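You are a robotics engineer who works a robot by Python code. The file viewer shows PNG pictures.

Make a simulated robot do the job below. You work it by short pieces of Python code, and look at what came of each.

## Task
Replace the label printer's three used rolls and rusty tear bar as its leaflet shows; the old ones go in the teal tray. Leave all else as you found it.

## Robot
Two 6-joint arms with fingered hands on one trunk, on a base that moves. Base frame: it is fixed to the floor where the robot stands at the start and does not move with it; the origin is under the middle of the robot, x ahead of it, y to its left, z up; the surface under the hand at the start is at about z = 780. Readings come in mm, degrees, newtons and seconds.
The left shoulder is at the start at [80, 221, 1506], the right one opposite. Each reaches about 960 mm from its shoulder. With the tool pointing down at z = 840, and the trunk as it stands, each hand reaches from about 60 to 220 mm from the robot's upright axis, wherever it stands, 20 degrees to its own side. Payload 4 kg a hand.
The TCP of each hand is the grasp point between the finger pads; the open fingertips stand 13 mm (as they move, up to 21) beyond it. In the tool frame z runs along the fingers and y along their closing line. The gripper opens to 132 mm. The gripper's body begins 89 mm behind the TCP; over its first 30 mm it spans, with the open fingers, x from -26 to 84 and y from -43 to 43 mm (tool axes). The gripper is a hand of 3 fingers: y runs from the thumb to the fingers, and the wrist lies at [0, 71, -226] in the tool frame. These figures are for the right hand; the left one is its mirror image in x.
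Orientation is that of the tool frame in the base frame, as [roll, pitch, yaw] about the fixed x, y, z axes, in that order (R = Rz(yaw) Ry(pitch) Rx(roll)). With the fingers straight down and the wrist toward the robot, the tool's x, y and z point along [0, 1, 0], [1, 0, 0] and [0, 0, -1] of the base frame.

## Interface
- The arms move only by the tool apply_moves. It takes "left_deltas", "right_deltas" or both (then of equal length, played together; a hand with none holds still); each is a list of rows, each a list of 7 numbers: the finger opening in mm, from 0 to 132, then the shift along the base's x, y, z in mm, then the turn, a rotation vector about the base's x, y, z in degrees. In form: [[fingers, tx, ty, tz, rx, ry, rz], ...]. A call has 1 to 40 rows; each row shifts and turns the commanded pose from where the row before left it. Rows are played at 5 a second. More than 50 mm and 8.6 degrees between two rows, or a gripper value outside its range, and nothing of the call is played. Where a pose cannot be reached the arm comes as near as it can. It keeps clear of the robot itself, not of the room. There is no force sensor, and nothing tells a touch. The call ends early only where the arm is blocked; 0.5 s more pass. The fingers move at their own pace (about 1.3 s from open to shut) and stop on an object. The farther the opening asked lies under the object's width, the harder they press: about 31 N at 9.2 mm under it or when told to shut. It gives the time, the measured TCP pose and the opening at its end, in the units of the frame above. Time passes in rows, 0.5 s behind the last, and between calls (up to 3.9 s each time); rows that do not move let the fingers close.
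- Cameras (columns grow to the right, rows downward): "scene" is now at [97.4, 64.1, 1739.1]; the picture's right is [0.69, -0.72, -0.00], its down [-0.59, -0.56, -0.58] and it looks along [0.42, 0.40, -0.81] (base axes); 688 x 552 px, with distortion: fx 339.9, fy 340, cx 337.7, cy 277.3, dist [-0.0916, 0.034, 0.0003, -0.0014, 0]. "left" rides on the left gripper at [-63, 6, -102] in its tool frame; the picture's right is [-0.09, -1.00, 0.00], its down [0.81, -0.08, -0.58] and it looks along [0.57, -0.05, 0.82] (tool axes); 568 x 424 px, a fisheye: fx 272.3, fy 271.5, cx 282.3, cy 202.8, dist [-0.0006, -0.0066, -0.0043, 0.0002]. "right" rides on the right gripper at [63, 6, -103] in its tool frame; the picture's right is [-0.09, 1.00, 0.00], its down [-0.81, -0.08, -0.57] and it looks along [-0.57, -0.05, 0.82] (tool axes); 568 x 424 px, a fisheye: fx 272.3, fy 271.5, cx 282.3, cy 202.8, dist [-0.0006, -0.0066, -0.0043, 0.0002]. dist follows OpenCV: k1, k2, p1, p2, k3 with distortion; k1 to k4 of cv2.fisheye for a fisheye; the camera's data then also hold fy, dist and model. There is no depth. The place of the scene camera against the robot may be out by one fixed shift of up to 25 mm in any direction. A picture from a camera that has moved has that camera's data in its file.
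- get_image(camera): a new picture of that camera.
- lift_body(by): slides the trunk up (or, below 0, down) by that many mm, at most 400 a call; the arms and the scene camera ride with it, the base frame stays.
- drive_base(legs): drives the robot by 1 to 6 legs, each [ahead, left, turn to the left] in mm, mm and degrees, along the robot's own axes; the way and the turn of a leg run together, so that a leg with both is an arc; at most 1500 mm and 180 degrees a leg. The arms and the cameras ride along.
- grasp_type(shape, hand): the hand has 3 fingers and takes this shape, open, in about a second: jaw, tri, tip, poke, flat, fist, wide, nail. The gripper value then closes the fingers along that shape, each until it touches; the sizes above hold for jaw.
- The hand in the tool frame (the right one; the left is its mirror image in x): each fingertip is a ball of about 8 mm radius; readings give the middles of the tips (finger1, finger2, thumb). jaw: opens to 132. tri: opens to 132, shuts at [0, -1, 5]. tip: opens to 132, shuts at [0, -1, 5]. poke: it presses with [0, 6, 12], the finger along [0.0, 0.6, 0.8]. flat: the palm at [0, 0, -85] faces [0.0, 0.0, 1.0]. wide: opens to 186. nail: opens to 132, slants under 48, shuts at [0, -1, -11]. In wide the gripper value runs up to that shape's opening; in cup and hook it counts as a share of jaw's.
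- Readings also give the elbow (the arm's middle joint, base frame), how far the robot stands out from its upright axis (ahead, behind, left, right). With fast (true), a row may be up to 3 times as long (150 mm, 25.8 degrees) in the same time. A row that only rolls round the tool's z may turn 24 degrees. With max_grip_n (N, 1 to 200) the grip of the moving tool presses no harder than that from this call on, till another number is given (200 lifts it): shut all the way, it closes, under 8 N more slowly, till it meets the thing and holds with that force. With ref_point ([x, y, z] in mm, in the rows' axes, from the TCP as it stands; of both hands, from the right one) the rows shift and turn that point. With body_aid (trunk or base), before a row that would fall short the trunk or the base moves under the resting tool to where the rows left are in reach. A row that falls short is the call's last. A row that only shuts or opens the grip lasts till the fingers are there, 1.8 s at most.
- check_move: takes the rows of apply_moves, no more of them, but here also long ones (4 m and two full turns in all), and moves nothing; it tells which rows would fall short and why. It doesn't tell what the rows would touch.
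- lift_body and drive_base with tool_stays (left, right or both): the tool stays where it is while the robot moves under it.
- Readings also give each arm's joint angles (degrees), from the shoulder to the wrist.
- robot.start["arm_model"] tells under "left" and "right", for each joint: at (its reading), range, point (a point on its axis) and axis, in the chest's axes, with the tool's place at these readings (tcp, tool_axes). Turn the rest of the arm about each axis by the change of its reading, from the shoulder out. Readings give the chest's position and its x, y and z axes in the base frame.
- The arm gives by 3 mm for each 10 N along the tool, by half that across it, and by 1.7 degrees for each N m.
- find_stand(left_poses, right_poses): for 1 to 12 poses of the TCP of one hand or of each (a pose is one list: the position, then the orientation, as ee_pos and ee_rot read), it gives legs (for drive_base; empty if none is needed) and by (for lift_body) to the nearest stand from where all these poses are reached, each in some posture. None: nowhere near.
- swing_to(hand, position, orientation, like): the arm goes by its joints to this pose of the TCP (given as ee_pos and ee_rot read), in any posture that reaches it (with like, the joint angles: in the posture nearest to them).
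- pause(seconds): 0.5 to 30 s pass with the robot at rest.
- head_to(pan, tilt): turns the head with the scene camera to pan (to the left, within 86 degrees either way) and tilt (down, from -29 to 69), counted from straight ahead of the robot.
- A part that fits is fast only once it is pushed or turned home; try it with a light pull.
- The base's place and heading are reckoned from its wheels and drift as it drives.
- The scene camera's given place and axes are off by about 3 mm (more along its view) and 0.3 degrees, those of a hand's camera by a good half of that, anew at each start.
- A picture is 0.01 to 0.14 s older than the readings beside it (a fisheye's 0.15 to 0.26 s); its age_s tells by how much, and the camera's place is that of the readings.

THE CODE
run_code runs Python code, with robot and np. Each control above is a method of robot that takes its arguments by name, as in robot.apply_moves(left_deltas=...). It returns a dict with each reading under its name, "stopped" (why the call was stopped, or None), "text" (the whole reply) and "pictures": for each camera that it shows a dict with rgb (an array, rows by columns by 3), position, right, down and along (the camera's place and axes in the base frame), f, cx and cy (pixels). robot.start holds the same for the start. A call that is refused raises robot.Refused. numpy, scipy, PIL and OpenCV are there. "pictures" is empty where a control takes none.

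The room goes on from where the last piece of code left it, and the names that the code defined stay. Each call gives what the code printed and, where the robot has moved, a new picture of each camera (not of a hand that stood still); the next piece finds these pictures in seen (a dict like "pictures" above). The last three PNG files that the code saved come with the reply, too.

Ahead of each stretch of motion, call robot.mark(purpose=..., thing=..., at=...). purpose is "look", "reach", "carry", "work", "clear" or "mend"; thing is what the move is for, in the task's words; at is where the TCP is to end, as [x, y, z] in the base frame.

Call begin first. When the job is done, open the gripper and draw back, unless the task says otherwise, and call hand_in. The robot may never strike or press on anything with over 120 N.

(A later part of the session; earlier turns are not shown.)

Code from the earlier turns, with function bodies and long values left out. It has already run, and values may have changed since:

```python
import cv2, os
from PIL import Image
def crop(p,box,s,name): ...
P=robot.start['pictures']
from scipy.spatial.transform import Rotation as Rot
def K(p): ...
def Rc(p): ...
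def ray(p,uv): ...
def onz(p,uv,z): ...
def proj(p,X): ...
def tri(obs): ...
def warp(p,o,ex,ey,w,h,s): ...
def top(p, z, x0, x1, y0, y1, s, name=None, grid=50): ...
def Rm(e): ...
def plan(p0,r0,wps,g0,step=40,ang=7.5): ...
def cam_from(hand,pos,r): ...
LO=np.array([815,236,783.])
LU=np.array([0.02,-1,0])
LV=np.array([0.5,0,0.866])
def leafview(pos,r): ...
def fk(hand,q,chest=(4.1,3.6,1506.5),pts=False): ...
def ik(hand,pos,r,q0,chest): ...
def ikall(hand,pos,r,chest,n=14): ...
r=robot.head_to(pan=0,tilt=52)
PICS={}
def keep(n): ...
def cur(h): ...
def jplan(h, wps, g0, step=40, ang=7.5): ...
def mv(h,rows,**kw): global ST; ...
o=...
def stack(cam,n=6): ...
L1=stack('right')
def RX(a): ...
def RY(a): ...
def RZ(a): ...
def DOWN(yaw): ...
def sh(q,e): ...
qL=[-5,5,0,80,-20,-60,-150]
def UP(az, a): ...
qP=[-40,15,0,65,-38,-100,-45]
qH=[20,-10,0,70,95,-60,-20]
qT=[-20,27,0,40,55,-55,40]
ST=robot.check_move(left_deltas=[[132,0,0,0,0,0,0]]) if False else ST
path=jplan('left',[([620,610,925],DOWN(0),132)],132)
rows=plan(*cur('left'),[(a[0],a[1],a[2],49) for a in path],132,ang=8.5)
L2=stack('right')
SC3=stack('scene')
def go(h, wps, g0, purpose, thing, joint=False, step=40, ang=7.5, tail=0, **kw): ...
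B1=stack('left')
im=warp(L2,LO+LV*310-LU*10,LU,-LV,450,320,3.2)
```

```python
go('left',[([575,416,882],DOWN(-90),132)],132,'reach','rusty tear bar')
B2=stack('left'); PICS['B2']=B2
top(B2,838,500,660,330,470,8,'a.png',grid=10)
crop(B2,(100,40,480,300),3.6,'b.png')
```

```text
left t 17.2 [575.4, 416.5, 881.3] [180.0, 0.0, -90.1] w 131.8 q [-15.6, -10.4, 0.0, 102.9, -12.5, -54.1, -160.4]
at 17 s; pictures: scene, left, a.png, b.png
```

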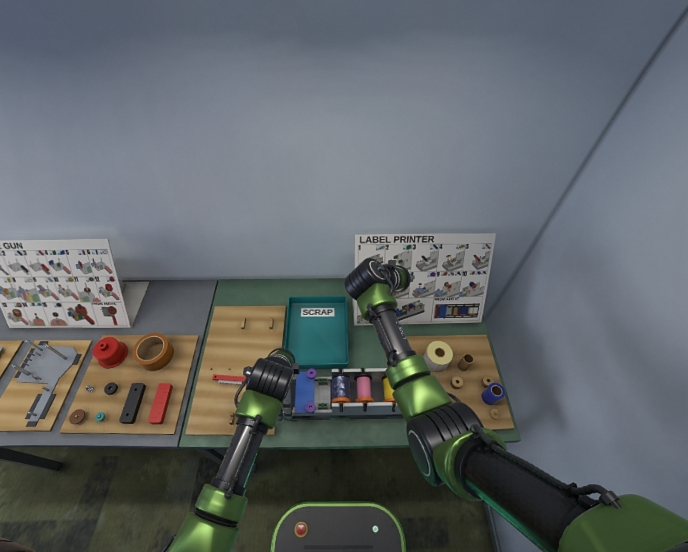

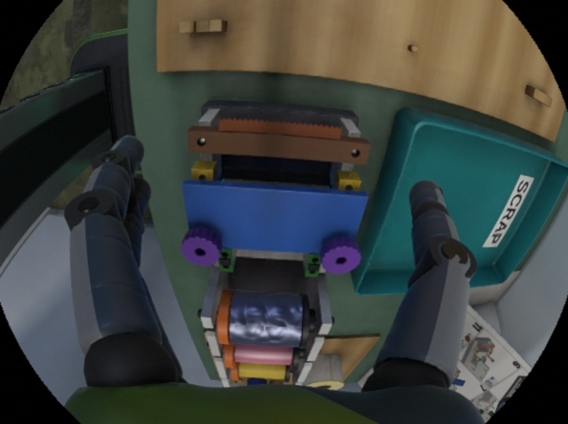

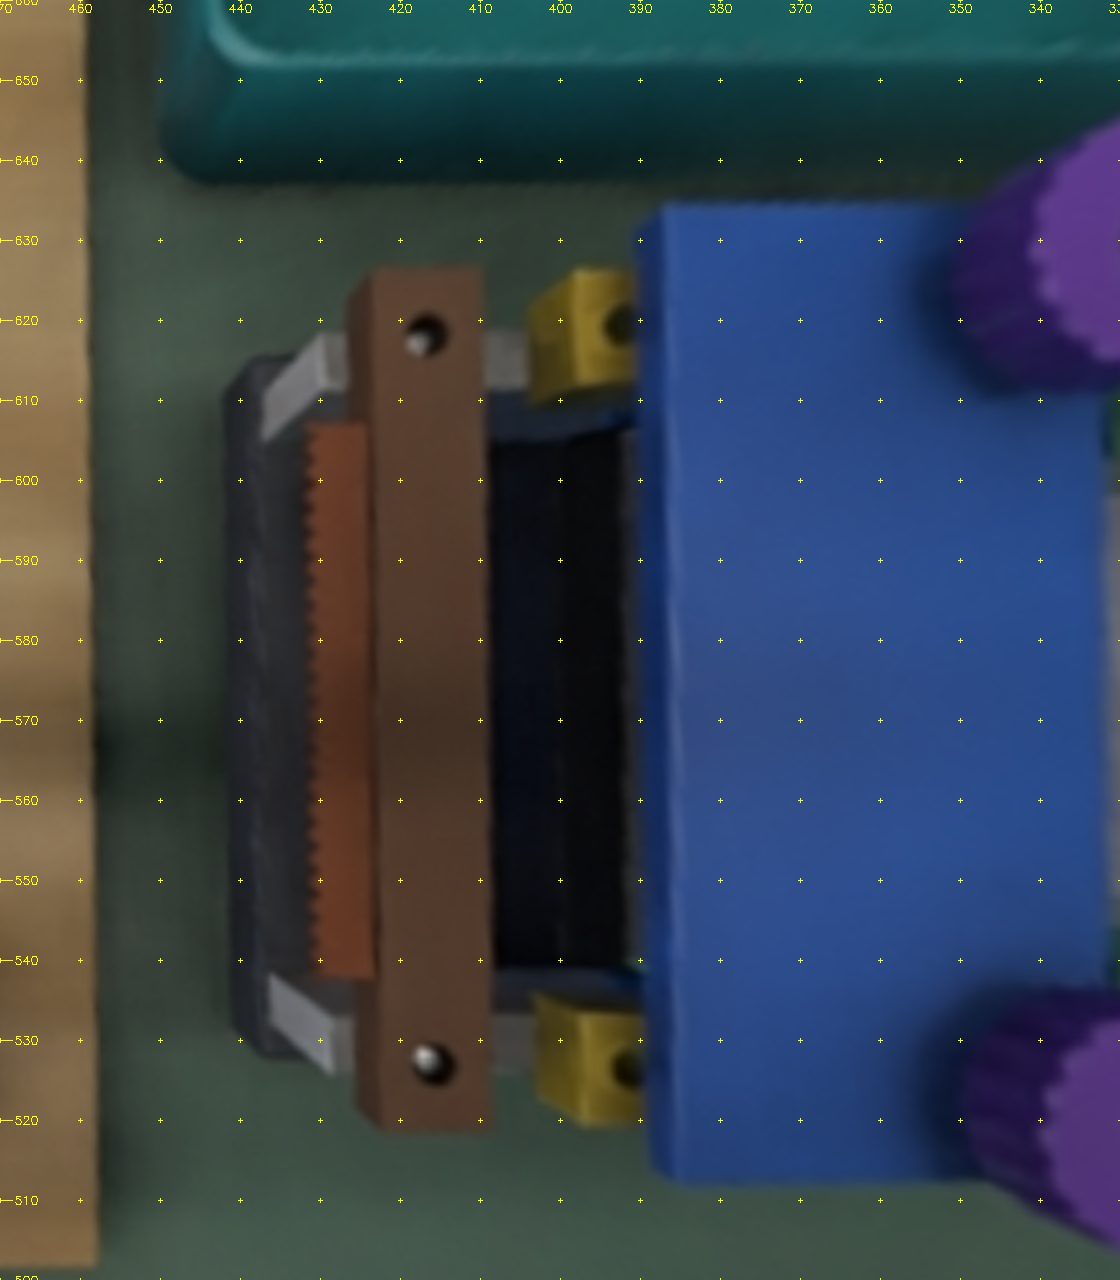

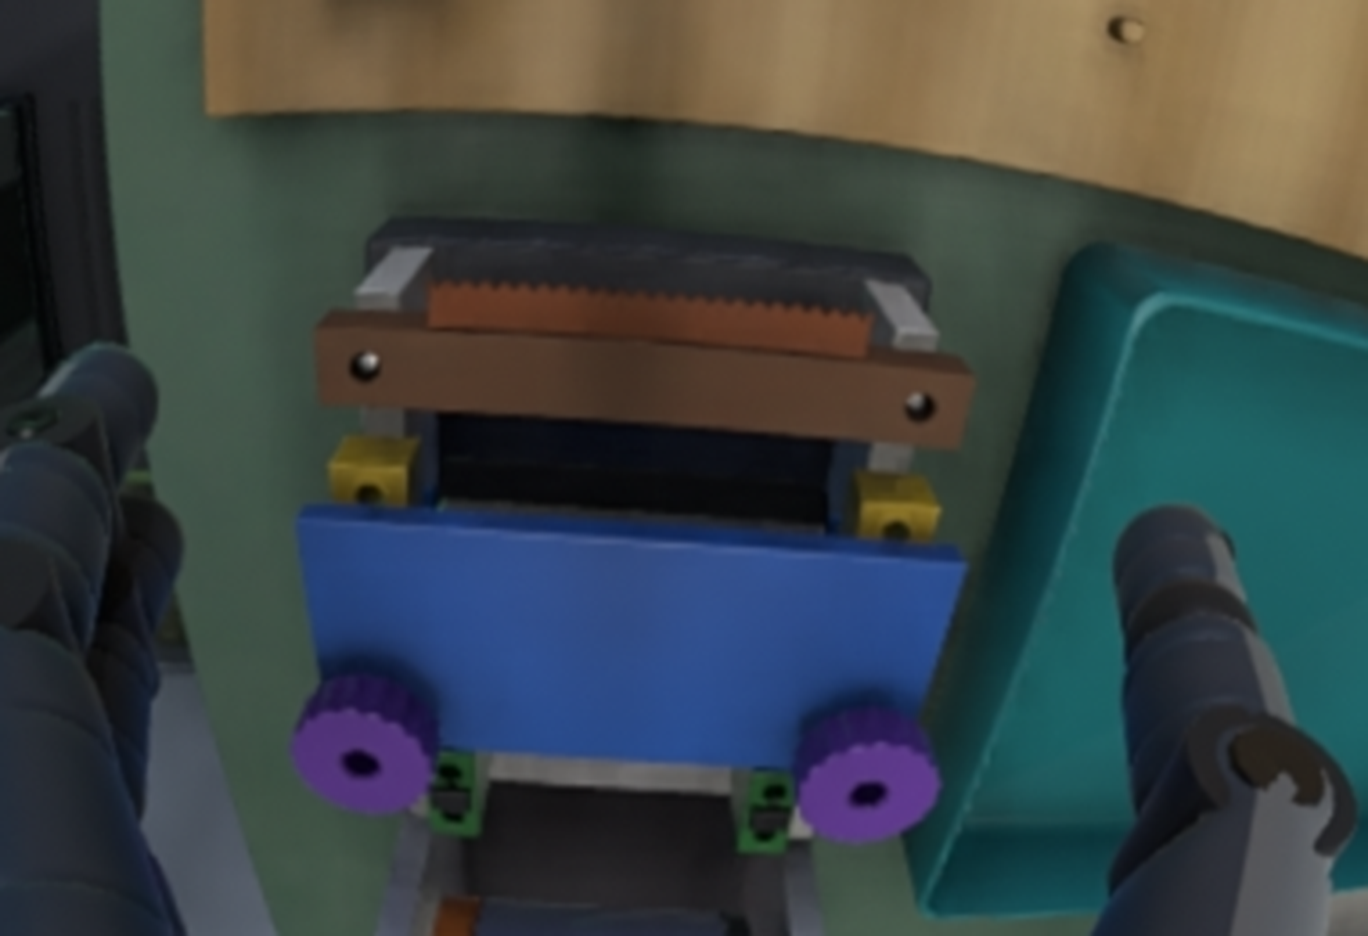

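```python
def px(p,X): return proj(p,X)[0]
def tw(p,z,x1,y1,s,c,r): # pixel in a top() picture -> pixel in the source picture
    return px(p,[x1-r/s,y1-c/s,z])
a=lambda c,r: tw(B1,795,720,720,3.5,c,r); b=lambda c,r: tw(B2,838,660,470,8,c,r)
for nm,u,v in (('hole far',a(1218,276),b(426,335)),('hole near',a(1222,678),b(433,1063)),('bar near corner +y',a(1191,715),b(383,1132)),('bar near corner -y',a(1253,713),b(494,1132)),
   ('yellow hole near',a(1334,676),b(632,1069)),('yellow hole far',a(1334,271),b(623,325)),('yellow top corner near',a(1306,709),b(586,1126)),('blade near',a(1152,632),b(314,978)),('wall top near corner',a(1154,694),b(330,1073))):
    print(nm,*tri([(B1,u),(B2,v)]))
print('peg',*tri([(B1,(184,181)),(B2,(413,48))]))
print('board corner',*tri([(B1,(119,5)),(B2,(157,71))]))
crop(B1,(0,30,160,220),6,'a.png'); crop(B1,(210,115,365,190),8,'b.png')
```

```text
hole far [617.9 418.7 842.3] [array([-0.5, -1.3]), array([2.1, 0. ])]
hole near [528.6 418.  842.6] [array([-0.2, -0.1]), array([ 0.3, -0.2])]
bar near corner +y [520.  423.6 841.4] [array([-0.3, -0.3]), array([ 0.5, -0.3])]
bar near corner -y [520.5 410.8 842.6] [array([-0.4, -0.3]), array([ 0.7, -0.4])]
yellow hole near [529.  395.8 845.5] [array([-0.4, -0.3]), array([ 0.6, -0.4])]
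yellow hole far [617.5 397.1 846.3] [array([-0.4, -0.9]), array([1.6, 0. ])]
yellow top corner near [521.6 400.3 843.9] [array([-0.3, -0.2]), array([ 0.5, -0.3])]
blade near [538.7 431.8 840.7] [array([-0.3, -0.4]), array([ 0.7, -0.3])]
wall top near corner [525.1 428.1 836.5] [array([0.2, 0.3]), array([-0.6,  0.2])]
peg [663.2 487.3 790.9] [array([-0.2, -1.1]), array([1.5, 0.2])]
board corner [479.7 452.  787.8] [array([-0.7, -0.8]), array([ 1.3, -0.7])]
at 17 s; pictures: a.png, b.png
```

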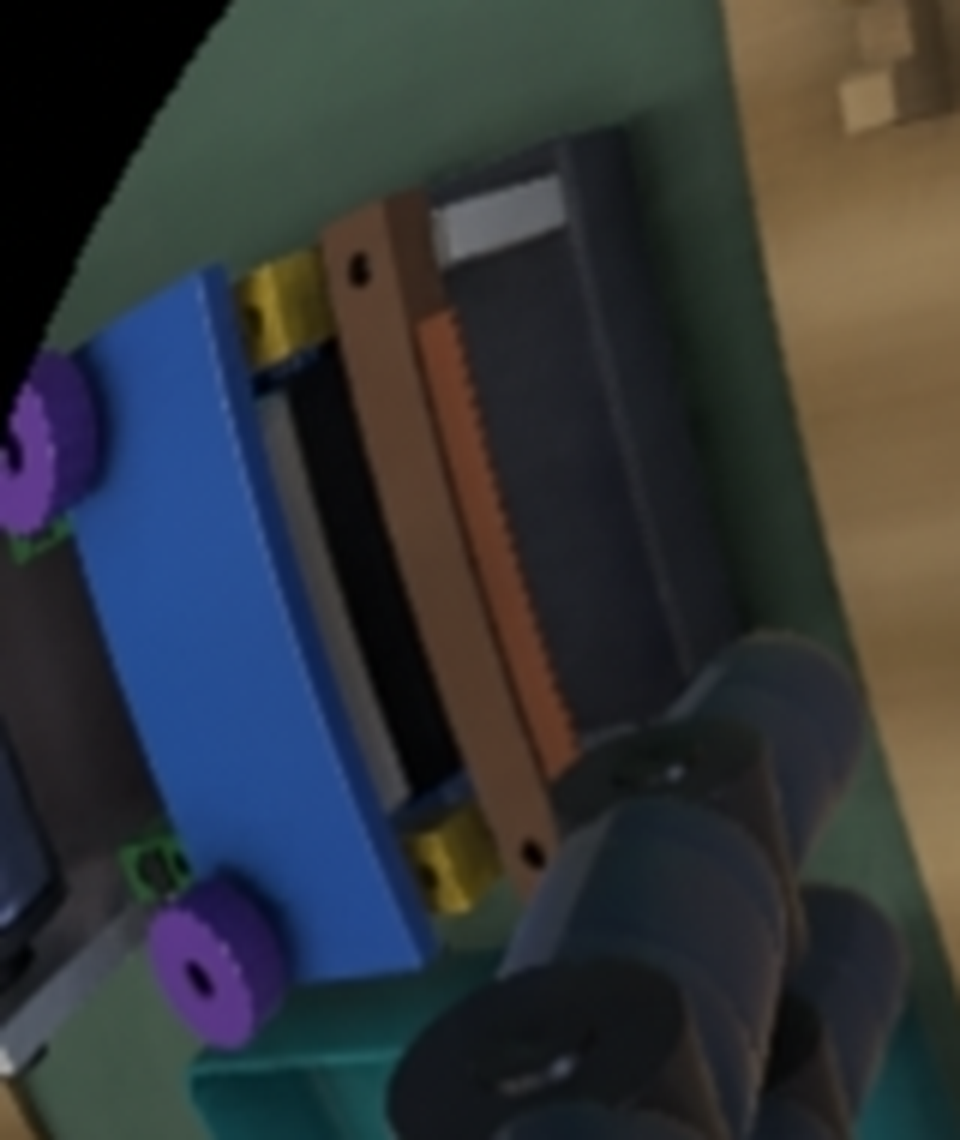

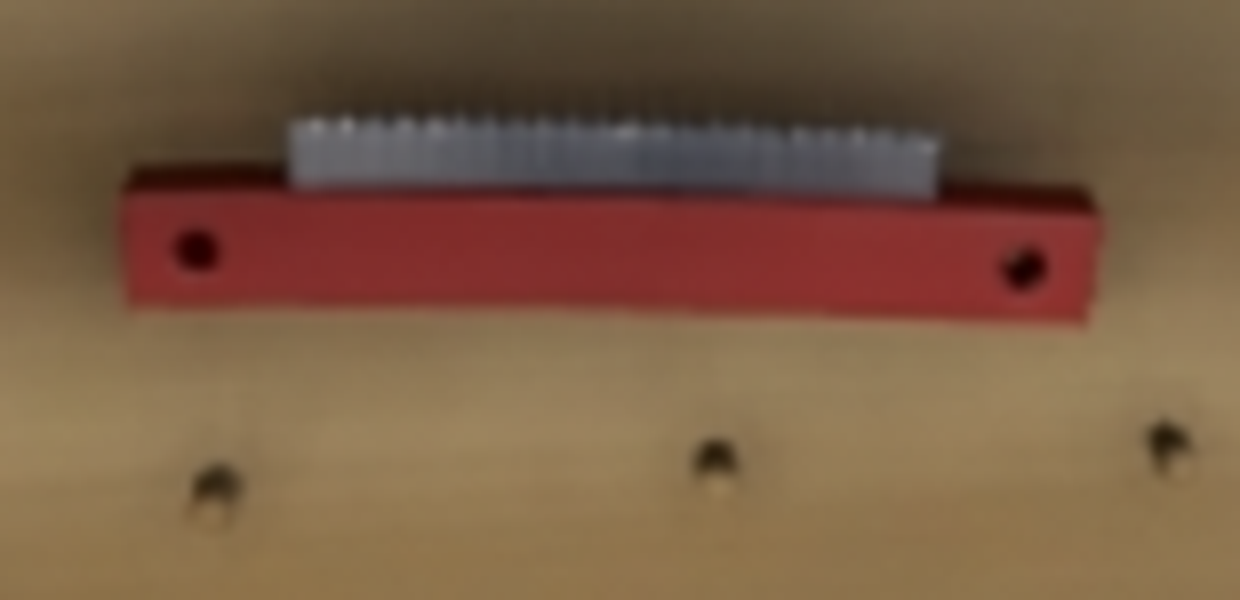

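```python
def overlay(p,box,sc,name,circles=(),lines=(),pts=()):
    im=np.array(Image.fromarray(p['rgb']).crop(box).resize((int((box[2]-box[0])*sc),int((box[3]-box[1])*sc)),Image.BICUBIC))
    im=np.clip(255*(im/255.)**0.7,0,255).astype(np.uint8)
    f=lambda X: np.round(((proj(p,X)+0.5-np.array(box[:2]))*sc-0.5)*16).astype(np.int32)
    for c,rad in circles:
        c=np.array(c,float); d=c-p['position']; d/=np.linalg.norm(d); u=np.cross(d,[0.3,0.5,0.8]); u/=np.linalg.norm(u); v=np.cross(d,u)
        t=np.linspace(0,2*np.pi,50)[:,None]; cv2.polylines(im,[f(c+rad*(np.cos(t)*u+np.sin(t)*v))],True,(255,255,0),1,cv2.LINE_AA,4)
    for L in lines: cv2.polylines(im,[f(L)],False,(0,255,0),1,cv2.LINE_AA,4)
    for X in pts: cv2.drawMarker(im,tuple(int(x) for x in f([X])[0]//16),(255,0,255),cv2.MARKER_CROSS,10,1)
    if name: Image.fromarray(im).save(name)
    return im
def tips(h,st=None):
    st=st or ST; p=np.array(st[h+'_ee_pos']); r_=Rm(st[h+'_ee_rot']); return [p+r_.apply(t) for t in st[h+'_fingertips']]
cs=[(t,8) for t in tips('left')]
i1=overlay(B2,(80,120,170,230),8,None,cs); i2=overlay(B2,(390,160,480,270),8,None,cs)
Image.fromarray(np.hstack([i1,i2])).save('a.png')
cs=[(t,8) for t in tips('right')]
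Rn=stack('right',4)
i1=overlay(Rn,(85,160,175,270),8,None,cs); i2=overlay(Rn,(395,115,485,225),8,None,cs)
Image.fromarray(np.hstack([i1,i2])).save('b.png')
for h,p in (('left',B2),('right',Rn)):
    r_=Rm(ST[h+'_ee_rot']); print(r_.inv().apply(p['position']-np.array(ST[h+'_ee_pos'])), ST[h+'_fingertips'])
```

```text
[ -61.4    6.5 -101.4] [[-12.0, 74.0, 4.2], [11.9, 74.1, 4.9], [0.2, -75.3, 4.1]]
[  63.5    5.1 -102.6] [[11.5, 74.0, 4.6], [-12.3, 74.3, 5.2], [0.6, -75.0, 3.4]]
at 17 s; pictures: a.png, b.png
```

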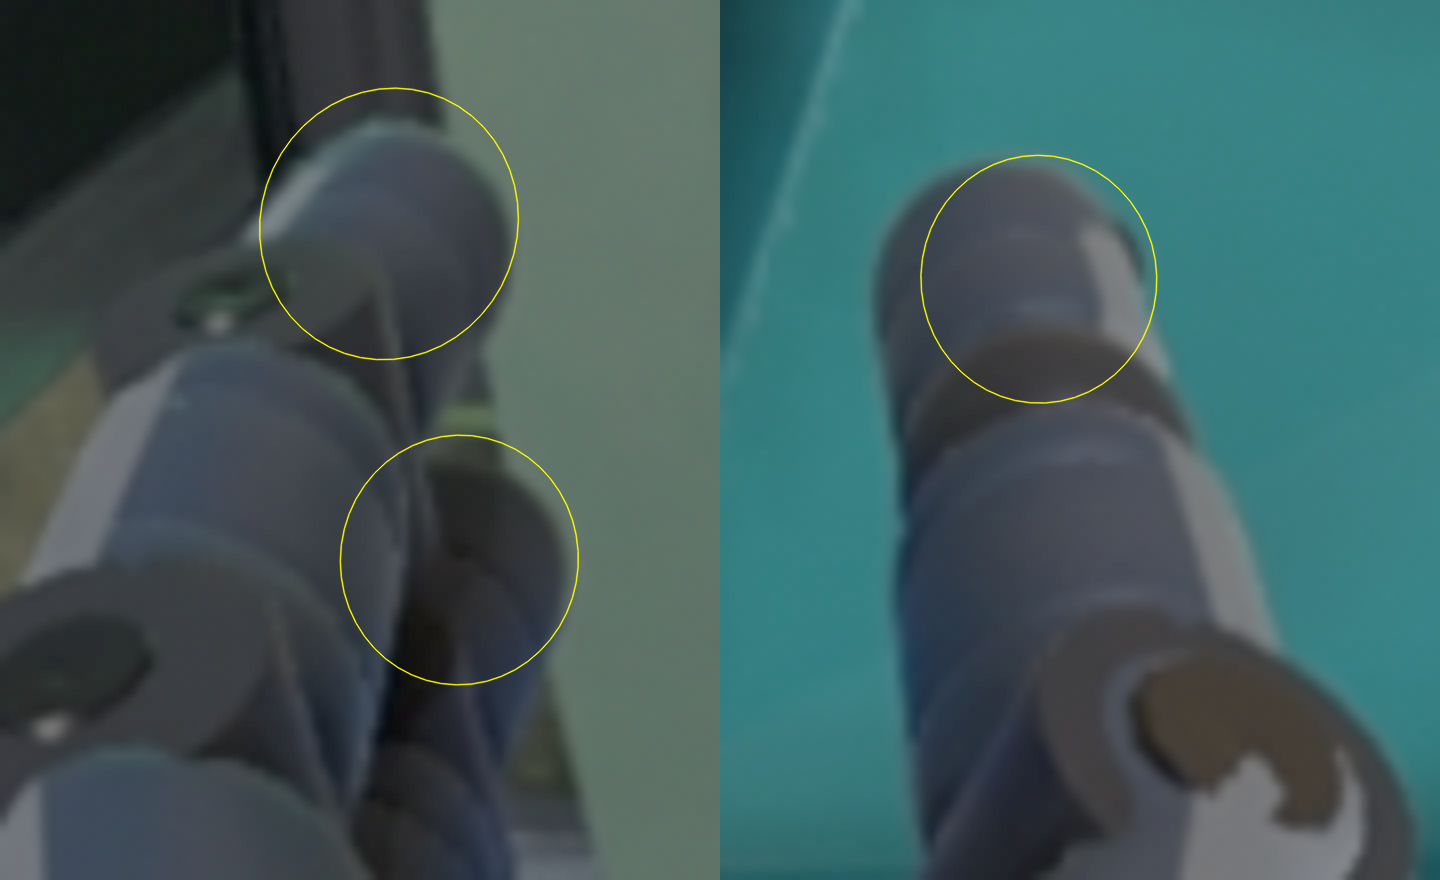

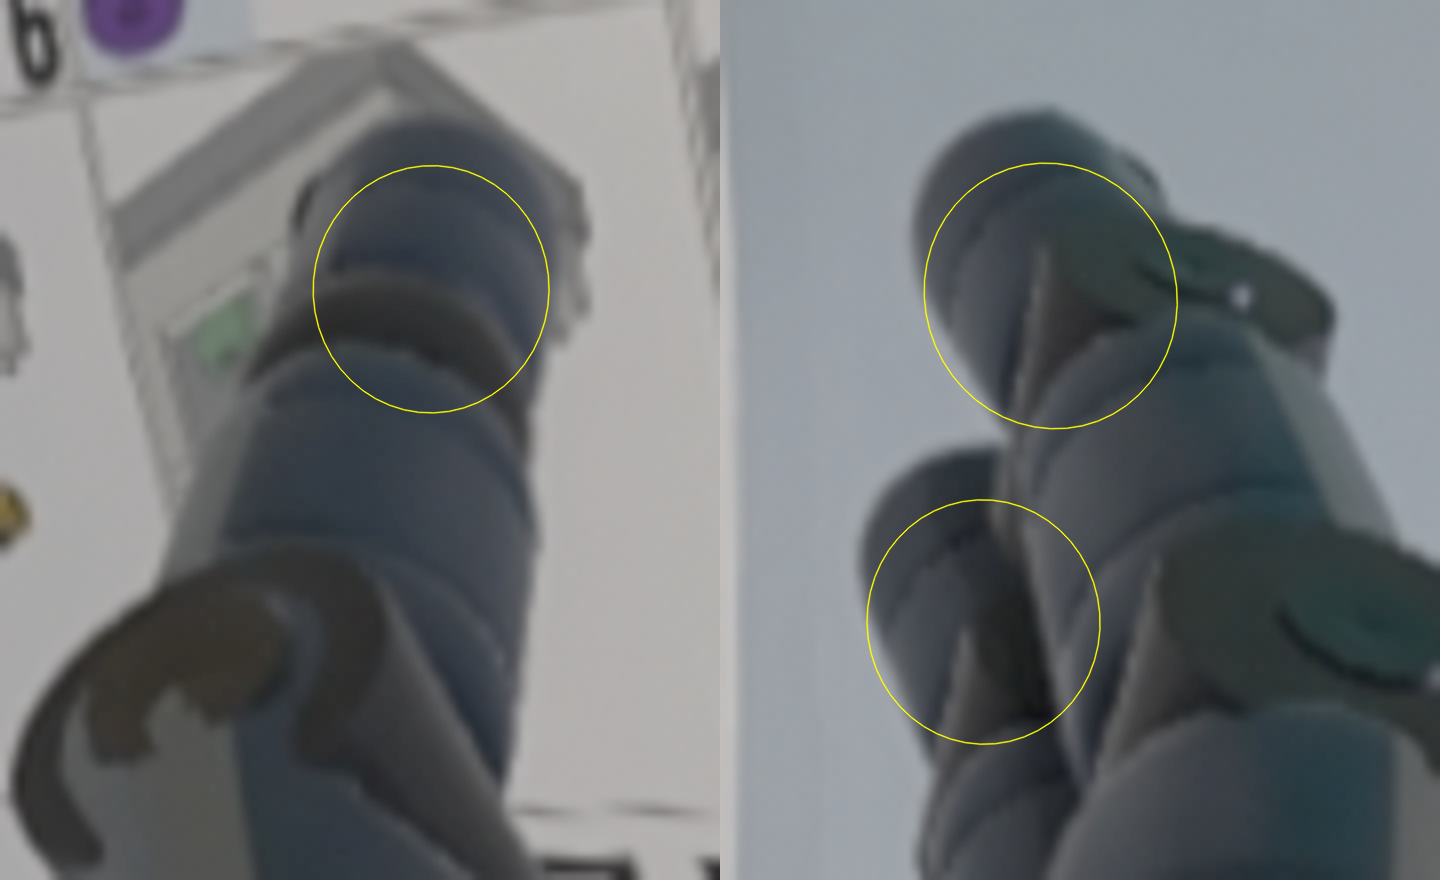

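```python
np.set_printoptions(precision=2,suppress=True)
def cit(h,p,st):
    r_=Rm(st[h+'_ee_rot']); return r_.inv().apply(p['position']-np.array(st[h+'_ee_pos'])), (r_.inv()*Rot.from_matrix(Rc(p))).as_euler('xyz',degrees=True)
for h in ('left','right'):
    print(h,cit(h,P[h],robot.start))
print('left',cit('left',B2,ST)); print('right',cit('right',Rn,ST)); print('p1',cit('right',PICS['p1_right'],r),cit('left',PICS['p1_left'],r)); print('L1',cit('right',L1,o))
g=robot.get_image(camera='left'); print(g.keys()); print(g['text']); print({k:v for k,v in g['pictures']['left'].items() if k!='rgb'})
print(ST['text'])
print(repr(g['pictures']['left']['right'].tolist()))
```

```text
left (array([ -63.37,    5.63, -103.1 ]), array([-35.19,  -0.03, -95.44]))
right (array([  63.24,    7.71, -102.12]), array([-35.1 ,   0.11,  95.26]))
left (array([ -61.39,    6.51, -101.4 ]), array([-35.17,  -0.01, -95.41]))
right (array([  63.49,    5.12, -102.63]), array([-35.11,   0.08,  95.25]))
p1 (array([  63.25,    6.7 , -101.92]), array([-35.14,  -0.02,  95.35])) (array([ -64.64,    5.75, -102.59]), array([-35.19,   0.09, -95.36]))
L1 (array([  63.56,    5.67, -102.05]), array([-35.13,   0.15,  95.43]))
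dict_keys(['stopped', 'text', 'taken', 'pictures'])
taken
{'position': array([569. , 477.9, 982.7]), 'right': array([ 1.  ,  0.09, -0.  ]), 'down': array([ 0.08, -0.81,  0.58]), 'along': array([ 0.05, -0.57, -0.82]), 'f': 272.3, 'cx': 282.3, 'cy': 202.8, 'fy': 271.5, 'dist': array([-0.  , -0.01, -0.  ,  0.  ]), 'model': 'fisheye', 'age_s': 0.173}
t: 17.2
left_ee_pos: [575.4, 416.5, 881.3]
left_ee_rot: [180.0, 0.0, -90.1]
left_gripper_width: 131.8
left_shape: jaw
left_fingertips: [[-12.0, 74.0, 4.2], [11.9, 74.1, 4.9], [0.2, -75.3, 4.1]]
left_joint angles: [-15.6, -10.4, 0.0, 102.9, -12.5, -54.1, -160.4]
left_elbow: [172.1, 508.9, 1128.9]
right_ee_pos: [848.9, 152.4, 990.9]
right_ee_rot: [-179.9, 39.9, 179.7]
right_gripper_width: 132.1
right_shape: jaw
right_fingertips: [[11.5, 74.0, 4.6], [-12.3, 74.3, 5.2], [0.6, -75.0, 3.4]]
right_joint angles: [-18.2, 23.5, 0.0, 70.9, -51.7, -77.3, -52.5]
right_elbow: [373.8, 114.0, 1178.1]
left joints allow a turn about the tool's z of: [0.0, -100.0]
trunk travel left (down, up): [-759.0, 81.0]
robot x, y, heading: [120.0, 282.0, -0.3]
stands out: [753.0, 290.0, 310.0, 311.0]
chest position: [122.6, 282.2, 1506.0]
chest axes: [[1.0, -0.0035, -0.0022], [0.0035, 1.0, -0.0003], [0.0022, 0.0003, 1.0]]
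head pan, tilt: [-0.1, 52.0]
[0.9957, 0.0926, -0.0001]
at 17 s; pictures: none, as the robot has not moved
```

```python
for p in (PICS['p3_right'],L2,Rn): print(p['position'],Rot.from_matrix(Rc(p)).as_euler('xyz',degrees=True))
g1=cv2.cvtColor(L2['rgb'],cv2.COLOR_RGB2GRAY).astype(np.float32)[20:170,120:380]; g2=cv2.cvtColor(Rn['rgb'],cv2.COLOR_RGB2GRAY).astype(np.float32)[20:170,120:380]
print(cv2.phaseCorrelate(g1,g2))
print(proj(L2,[[880,100,900]]),proj(Rn,[[880,100,900]]))
for k in ('p1_scene','p2_scene','SC3'): print(PICS[k]['position'])
print(seen['scene']['position'])
print(open('now.json').read()[:1500])
```

```text
[ 734.5  156.5 1031.1] [105.05  -3.31  85.6 ]
[ 734.5  156.5 1031.1] [105.05  -3.31  85.6 ]
[ 734.4  158.3 1028.9] [105.1   -3.35  85.65]
((5.720033691707243, 0.8316532755926005), 0.9081391405647183)
[[208.83  84.43]] [[205.91  87.48]]
[ 204.6  228.4 1742.9]
[ 204.2  227.7 1742.9]
[ 242.4  280.5 1743.1]
[ 244.3  280.7 1742.9]
{"scene": "pics/063_scene", "right": "pics/063_right", "left": "pics/063_left"}
at 17 s; pictures: none, as the robot has not moved
```

```python
def G(p): return cv2.cvtColor(p['rgb'],cv2.COLOR_RGB2GRAY).astype(np.float32)
print(cv2.phaseCorrelate(G(PICS['p3_right'])[20:170,120:380].copy(),G(L2)[20:170,120:380].copy()))
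print(cv2.phaseCorrelate(G(PICS['p2_right'])[20:170,120:380].copy(),G(L1)[20:170,120:380].copy()))
Sn=stack('scene',4)
for a_,b_ in ((PICS['p3_scene'],SC3),(SC3,Sn)):
    print(cv2.phaseCorrelate(G(a_)[230:440,0:190].copy(),G(b_)[230:440,0:190].copy()), proj(b_,[[700,1000,800]])-proj(a_,[[700,1000,800]]))
print(sorted(os.listdir('pics'))[-12:])
import json
f=[x for x in sorted(os.listdir('pics')) if x.endswith('.json')]
for x in f:
    d=json.load(open('pics/'+x))
    if 'right' in x: print(x,d.get('position'),d.get('age_s'))
```

```text
((0.012337112823388452, -0.0009885774313147522), 1.0034006276071807)
((-0.0037191274472831992, -0.001581278327719815), 0.9945516175635067)
((0.004969173678247785, -0.0007601660846887626), 0.9973983179639887) [[0. 0.]]
((-0.2324678590463236, 0.16644806505165377), 0.9222152748225648) [[-0.14  0.09]]
['067_right.json', '067_right.png', '068_left.json', '068_left.png', '069_scene.json', '069_scene.png', '070_scene.json', '070_scene.png', '071_scene.json', '071_scene.png', '072_scene.json', '072_scene.png']
000_right.json [572.7, 106.9, 1033.8] 0.244
001_right.json [572.7, 106.9, 1033.8] 0.244
005_right.json [572.7, 106.9, 1033.8] 0.244
010_right.json [572.7, 106.9, 1033.8] 0.244
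013_right.json [652.8, 330.4, 1033.1] 0.227
015_right.json [652.8, 330.4, 1033.1] 0.227
018_right.json [694.3, 105.2, 1028.8] 0.237
019_right.json [694.3, 105.2, 1028.8] 0.237
020_right.json [694.3, 105.2, 1028.8] 0.237
021_right.json [694.3, 105.2, 1028.8] 0.237
022_right.json [694.3, 105.2, 1028.8] 0.237
023_right.json [694.3, 105.2, 1028.8] 0.237
024_right.json [694.3, 105.2, 1028.8] 0.237
033_right.json [734.5, 156.5, 1031.1] 0.247
034_right.json [734.5, 156.5, 1031.1] 0.247
035_right.json [734.5, 156.5, 1031.1] 0.247
036_right.json [734.5, 156.5, 1031.1] 0.247
037_right.json [734.5, 156.5, 1031.1] 0.247
038_right.json [734.5, 156.5, 1031.1] 0.247
039_right.json [734.5, 156.5, 1031.1] 0.247
054_right.json [734.3, 158.4, 1029.0] 0.237
063_right.json [734.4, 158.3, 1028.9] 0.237
064_right.json [734.4, 158.3, 1028.9] 0.237
065_right.json [734.4, 158.3, 1028.9] 0.237
066_right.json [734.4, 158.3, 1028.9] 0.237
067_right.json [734.4, 158.3, 1028.9] 0.237
at 17 s; pictures: none, as the robot has not moved
```

```python
B2b=stack('left')
print(B2['position'],B2b['position'])
print(cv2.phaseCorrelate(G(B2)[60:280,170:400].copy(),G(B2b)[60:280,170:400].copy()))
for x in f:
    d=json.load(open('pics/'+x))
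    if 'left' in x:
        im=cv2.imread('pics/'+x[:-5]+'.png',0).astype(np.float32)
        ref=B1 if int(x[:3])<54 and abs(d['position'][1]-592)<10 else B2b
        print(x,d.get('position'),d.get('age_s'),np.round(cv2.phaseCorrelate(im[60:280,170:400].copy(),G(ref)[60:280,170:400].copy())[0],2))
```

```text
[569.  477.9 982.7] [569.  477.9 982.7]
((0.008857262007424538, 0.5132678773482411), 0.9995855769404659)
000_left.json [259.1, 677.3, 1075.0] 0.179 [0.63 0.69]
001_left.json [259.1, 677.3, 1075.0] 0.179 [0.72 0.53]
005_left.json [259.1, 677.3, 1075.0] 0.179 [0.33 0.61]
010_left.json [259.1, 677.3, 1075.0] 0.179 [0.43 0.55]
013_left.json [340.6, 901.3, 1075.6] 0.196 [-0.58  1.07]
015_left.json [340.6, 901.3, 1075.6] 0.196 [-0.44  0.77]
018_left.json [340.6, 901.2, 1075.7] 0.172 [-0.17  0.82]
033_left.json [380.8, 955.3, 1077.2] 0.182 [-0.51  0.84]
048_left.json [538.0, 591.8, 1017.6] 0.173 [0.   0.51]
049_left.json [538.0, 591.8, 1017.6] 0.173 [0.01 0.5 ]
050_left.json [538.0, 591.8, 1017.6] 0.173 [0.02 0.52]
051_left.json [538.0, 591.8, 1017.6] 0.173 [0.01 0.51]
052_left.json [538.0, 591.8, 1017.6] 0.173 [-0.01  0.51]
053_left.json [538.0, 591.8, 1017.6] 0.173 [-0.01  0.48]
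054_left.json [538.0, 591.8, 1017.6] 0.173 [0.34 0.65]
057_left.json [569.0, 477.9, 982.7] 0.173 [-0.01  0.51]
058_left.json [569.0, 477.9, 982.7] 0.173 [-0.    0.49]
059_left.json [569.0, 477.9, 982.7] 0.173 [-0.01  0.52]
060_left.json [569.0, 477.9, 982.7] 0.173 [0.01 0.51]
061_left.json [569.0, 477.9, 982.7] 0.173 [-0.01  0.5 ]
062_left.json [569.0, 477.9, 982.7] 0.173 [0.   0.49]
063_left.json [569.0, 477.9, 982.7] 0.173 [0.01 0.51]
068_left.json [569.0, 477.9, 982.7] 0.173 [-0.01  0.52]
at 17 s; pictures: none, as the robot has not moved
```

```python
def load(n):
    d=json.load(open('pics/%s.json'%n)); d={k:(np.array(v) if isinstance(v,list) else v) for k,v in d.items()}
    d['rgb']=np.array(Image.open('pics/%s.png'%n).convert('RGB')); return d
A_=load('033_right');B_=load('054_right');C_=load('063_right')
pts=np.array([[370,122],[270,245],[282,128],[96,158],[430,15],[60,215],[385,282]],np.float32)
for a_,b_ in ((A_,B_),(B_,C_)):
    n,st_,_=cv2.calcOpticalFlowPyrLK(G(a_).astype(np.uint8),G(b_).astype(np.uint8),pts,None,winSize=(21,21))
    d=ray(a_,pts); nrm=np.array([-.866,0,.5]); t=((LO-a_['position'])@nrm)/(d@nrm); X=a_['position']+d*t[:,None]
    print(np.c_[n-pts,proj(b_,X)-pts])
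print(ST['robot x, y, heading'])
```

```text
[[ 4.48  0.91 -2.33  2.9 ]
 [ 5.89 -0.64 -2.55  3.07]
 [ 6.11  1.09 -2.84  3.15]
 [ 4.77  0.46 -2.08  2.83]
 [-1.15  0.71 -1.41  1.56]
 [ 3.94  0.56 -1.43  2.35]
 [ 4.07 -1.4  -2.21  2.84]]
[[ 0.33  0.05  0.19  0.04]
 [ 0.33 -0.02  0.1   0.13]
 [ 0.09 -0.21  0.12  0.05]
 [ 0.22  0.04 -0.05  0.09]
 [-5.74 -0.87  0.19 -0.01]
 [ 0.24 -0.03 -0.05  0.12]
 [ 0.2   0.04  0.16  0.11]]
[120.0, 282.0, -0.3]
at 17 s; pictures: none, as the robot has not moved
```

```python
MOUNT={'left':(np.array([-63.2,6.1,-102.4]),Rm([-35.15,-0.02,-95.38])),'right':(np.array([63.2,6.1,-102.4]),Rm([-35.13,0.05,95.33]))}
def tool_of(h,p):
    t,R_=MOUNT[h]; Rt=Rot.from_matrix(Rc(p))*R_.inv(); return p['position']-Rt.apply(t),Rt
def intool(h,p):
    q=dict(p); t,R_=MOUNT[h]; q['position']=t.copy(); M=R_.as_matrix(); q['right'],q['down'],q['along']=M[:,0],M[:,1],M[:,2]; return q
TL=[[-12,74,4.6],[12,74,4.6],[0,-75,4]]
cs=[(t,8) for t in TL]
i1=overlay(intool('left',B1),(80,120,170,230),8,None,cs); i2=overlay(intool('left',B1),(390,160,480,270),8,None,cs)
Image.fromarray(np.hstack([i1,i2])).save('a.png')
i1=overlay(intool('right',Rn),(85,160,175,270),8,None,cs); i2=overlay(intool('right',Rn),(395,115,485,225),8,None,cs)
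Image.fromarray(np.hstack([i1,i2])).save('b.png')
print(tool_of('left',B2)[0],tool_of('left',B1)[0])
```

```text
[575.05 414.66 880.32] [601.04 589.13 914.96]
at 17 s; pictures: a.png, b.png
```

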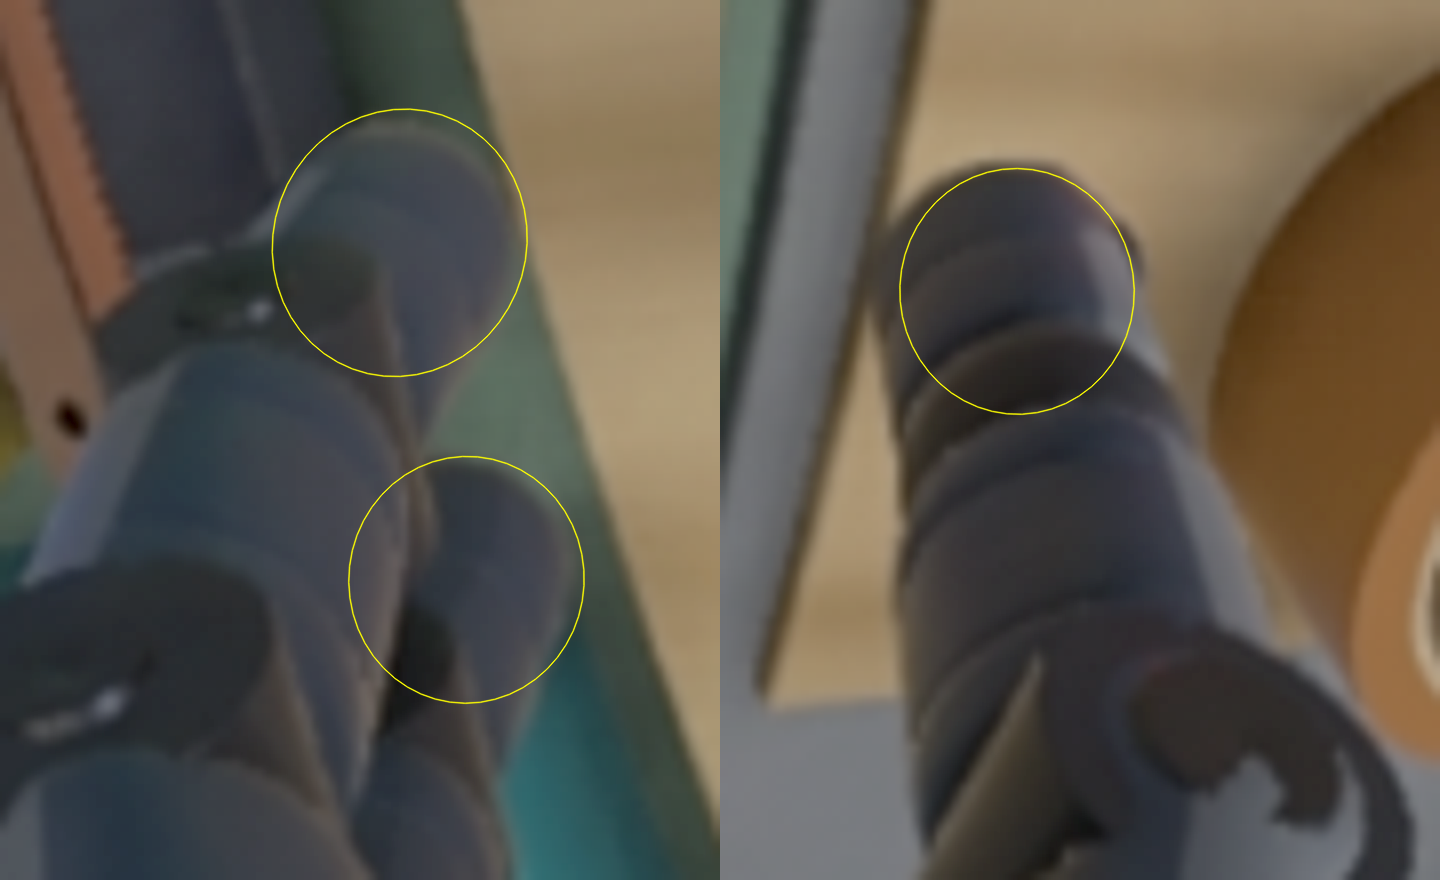

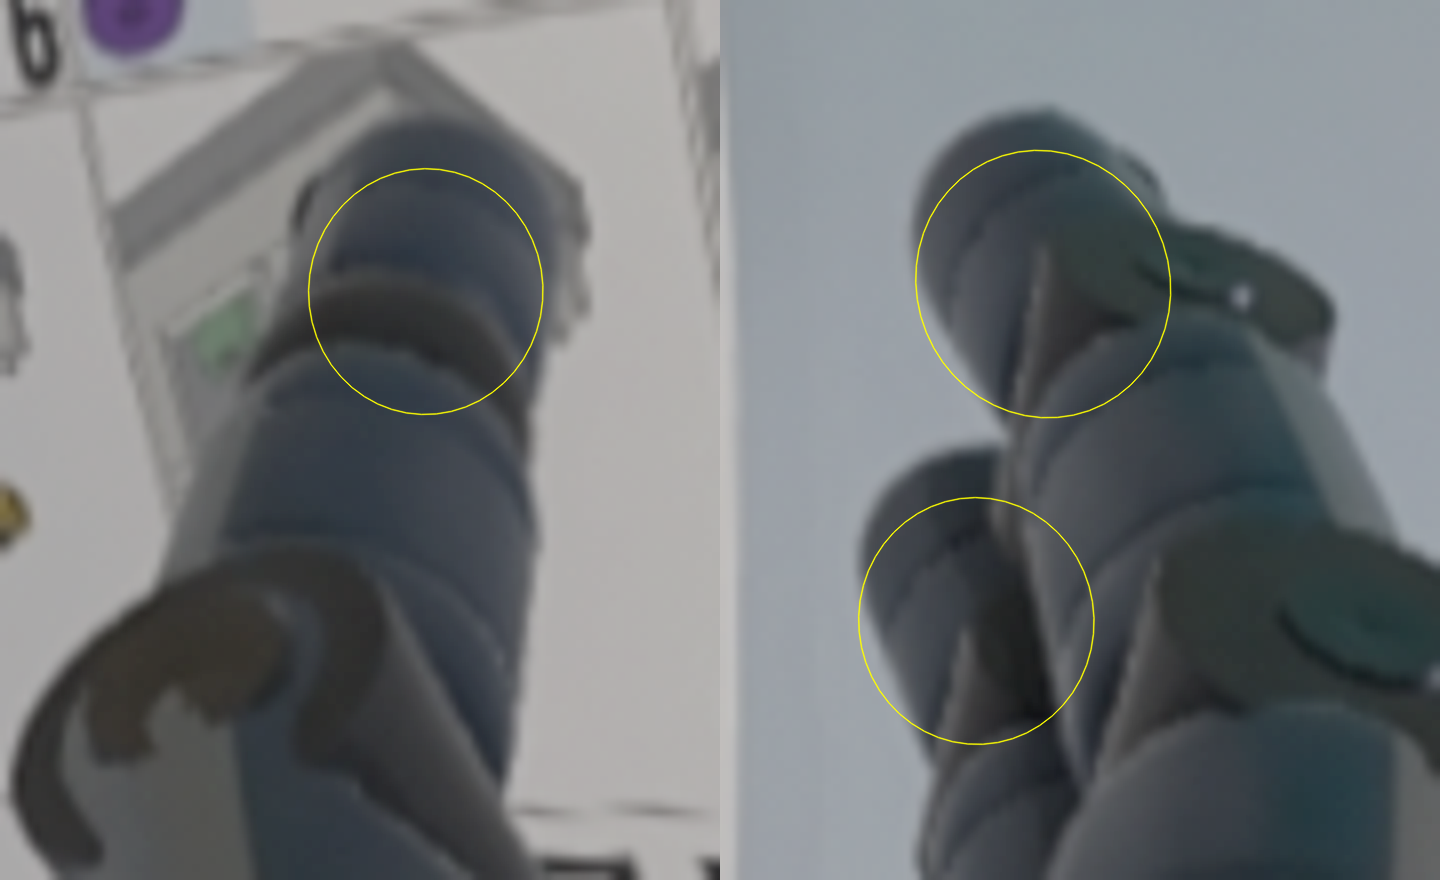

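```python
def rel(h,d,g,n=1,rot=(0,0,0),tail=0,**kw):
    rows=[[float(g)]+[float(x)/n for x in d]+[float(x)/n for x in rot]]*n+[[float(g),0,0,0,0,0,0]]*tail
    return mv(h,rows,**kw)
def look(h,n=5):
    p=stack(h,n); p['st']={k:v for k,v in ST.items() if k not in('pictures','text')}; return p
robot.mark(purpose='reach',thing='rusty tear bar',at=[573,417,846])
rel('left',(-2.3,2.2,-33),120,n=3,rot=(0,0,-0.45),tail=1)
print(ST['left_fingertips'])
B3=look('left'); print(tool_of('left',B3)[0])
top(B3,839,490,660,370,470,8,'a.png',grid=10)
```

```text
left t 18.4 [571.8, 419.0, 848.8] [179.9, -0.1, -90.5] w 119.1 q [-15.1, -10.2, 0.0, 97.3, -12.5, -48.6, -160.2]
[[-11.7, 67.4, 4.6], [12.3, 68.2, 5.2], [0.0, -69.1, 3.4]]
[571.94 418.31 848.37]
at 18 s; pictures: scene, left, a.png
```

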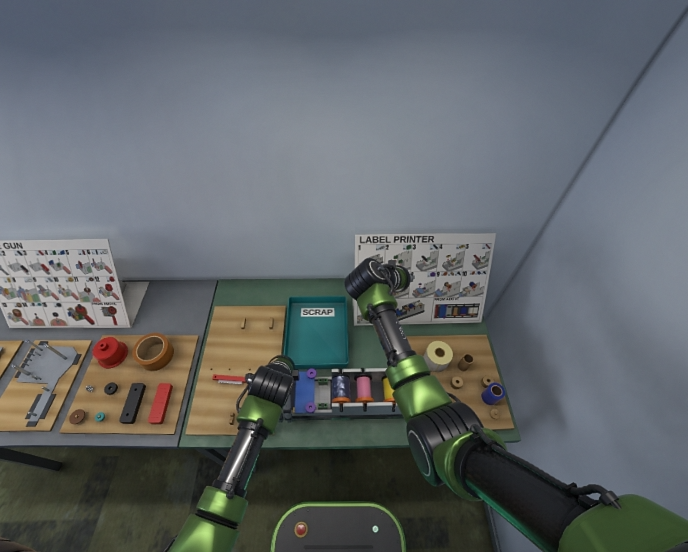

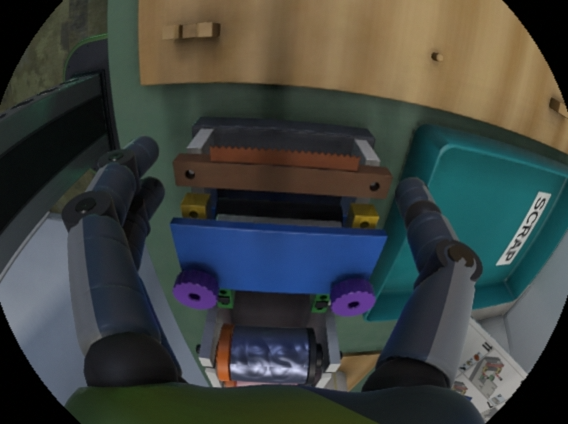

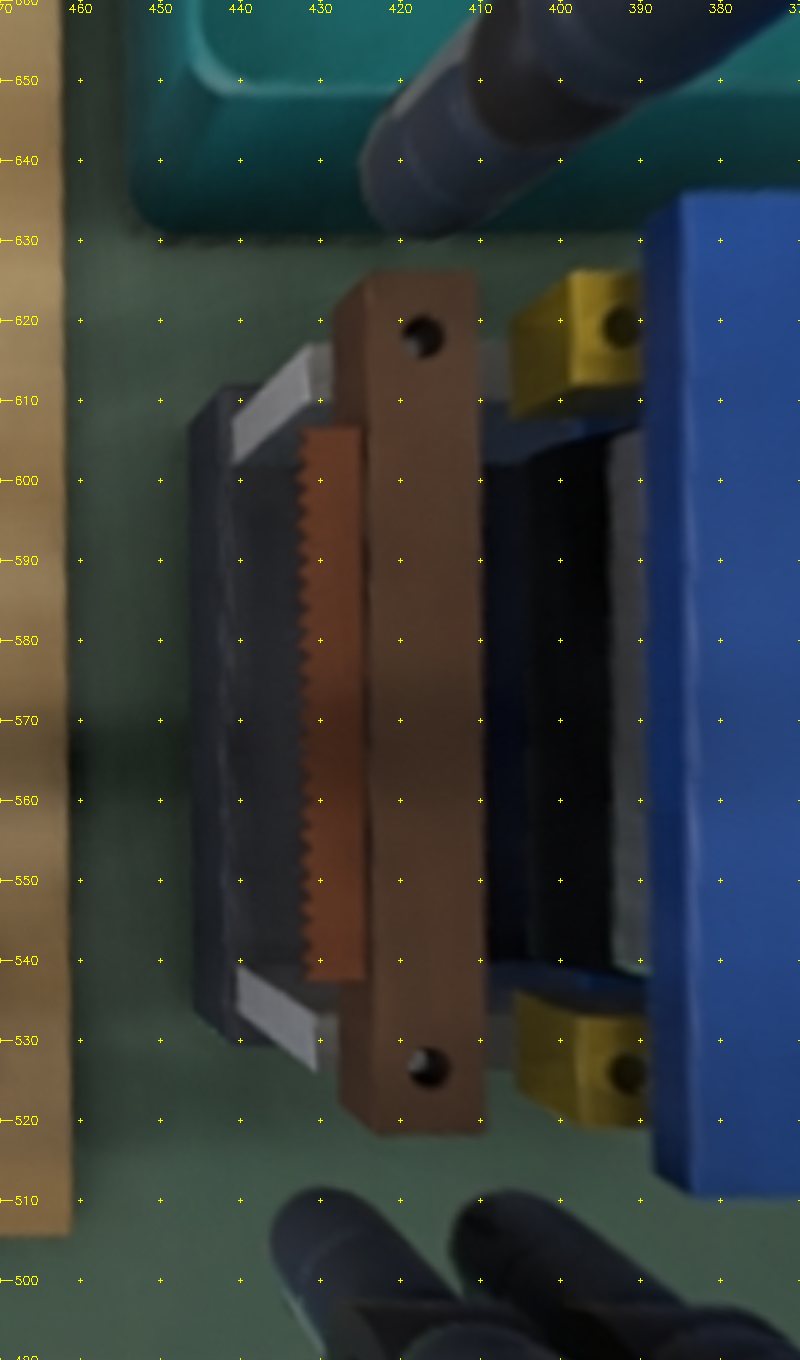

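```python
robot.mark(purpose='reach',thing='rusty tear bar',at=[573.4,417.6,840.5])
rows=[[119,1.4,-0.7,-8,0,0,0],[119,0,0,0,0,0,0],[90,0,0,0,0,0,0],[90,0,0,0,0,0,0]]
mv('left',rows,max_grip_n=25); print(ST['left_fingertips'])
B4=look('left'); print(tool_of('left',B4)[0])
top(B4,839,490,660,370,470,8,'a.png',grid=10)
```

```text
left t 20.8 [576.2, 417.6, 840.8] [179.8, -0.1, -90.5] w 95.1 q [-15.0, -9.5, 0.0, 95.5, -12.8, -47.6, -159.9]
[[-11.9, 49.7, 6.1], [11.8, 59.3, 5.0], [-0.6, -56.0, 4.0]]
[576.73 418.13 841.47]
at 21 s; pictures: scene, left, a.png
```

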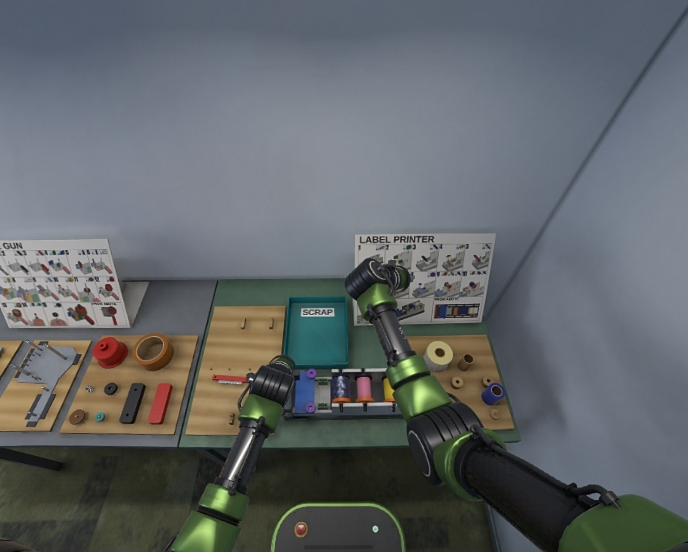

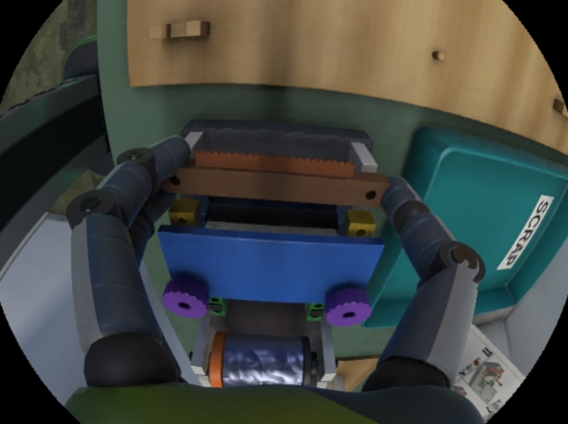

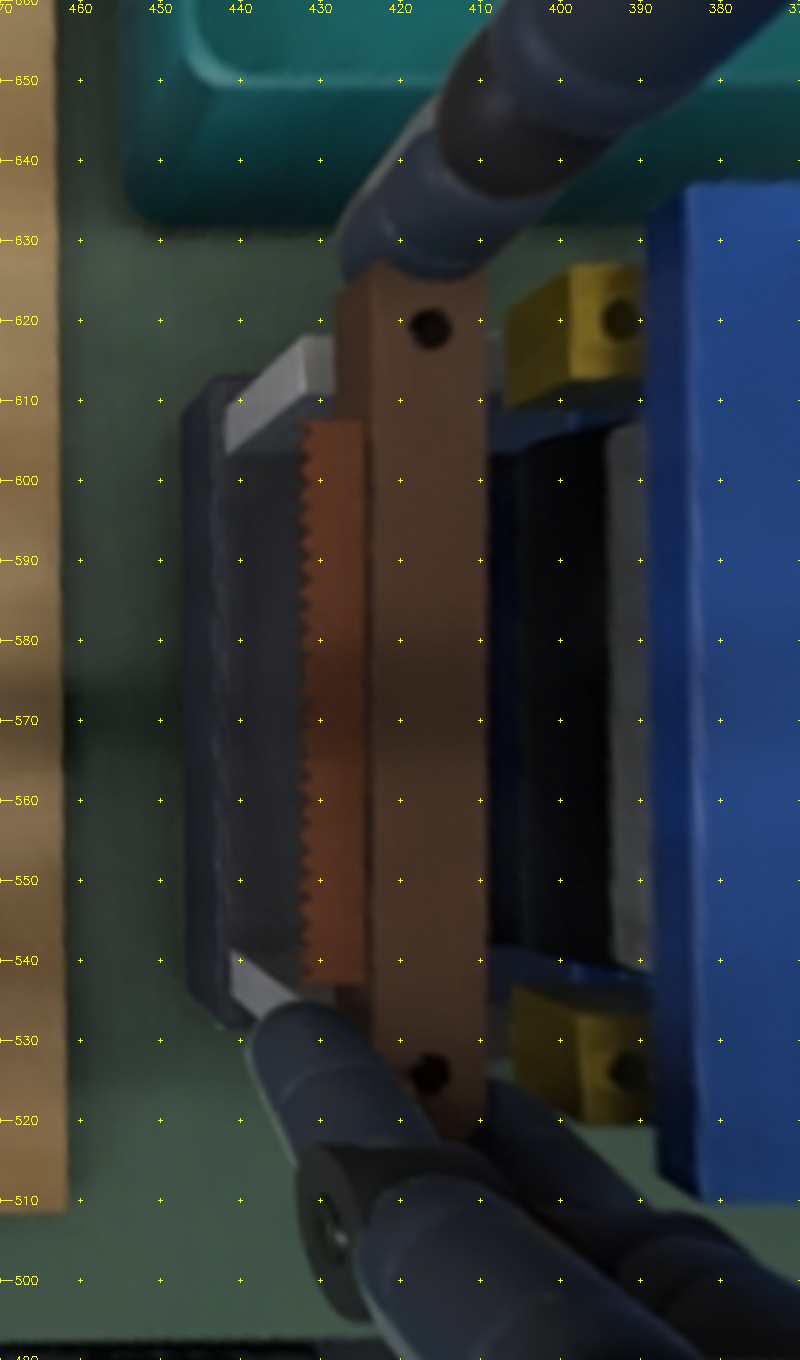

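```python
robot.mark(purpose='work',thing='rusty tear bar',at=[575,417.6,857])
rows=[[90,-0.8,0,3,0,0,0],[90,-0.7,0,4,0,0,0],[90,0,0,4,0,0,0],[90,0,0,5,0,0,0],[90,0,0,0,0,0,0]]
mv('left',rows); print(ST['left_fingertips'])
B5=look('left'); print(tool_of('left',B5)[0])
crop(B4,(110,100,450,260),4,'b.png');crop(B5,(110,100,450,260),4,'a.png')
```

```text
left t 22.4 [573.4, 417.6, 858.2] [179.9, -0.1, -90.5] w 95.6 q [-15.3, -10.4, 0.0, 98.9, -12.4, -50.1, -160.3]
[[-12.0, 52.0, 6.0], [12.1, 61.5, 5.1], [-0.4, -55.0, 4.0]]
[571.67 416.58 856.86]
at 22 s; pictures: scene, left, b.png, a.png
```

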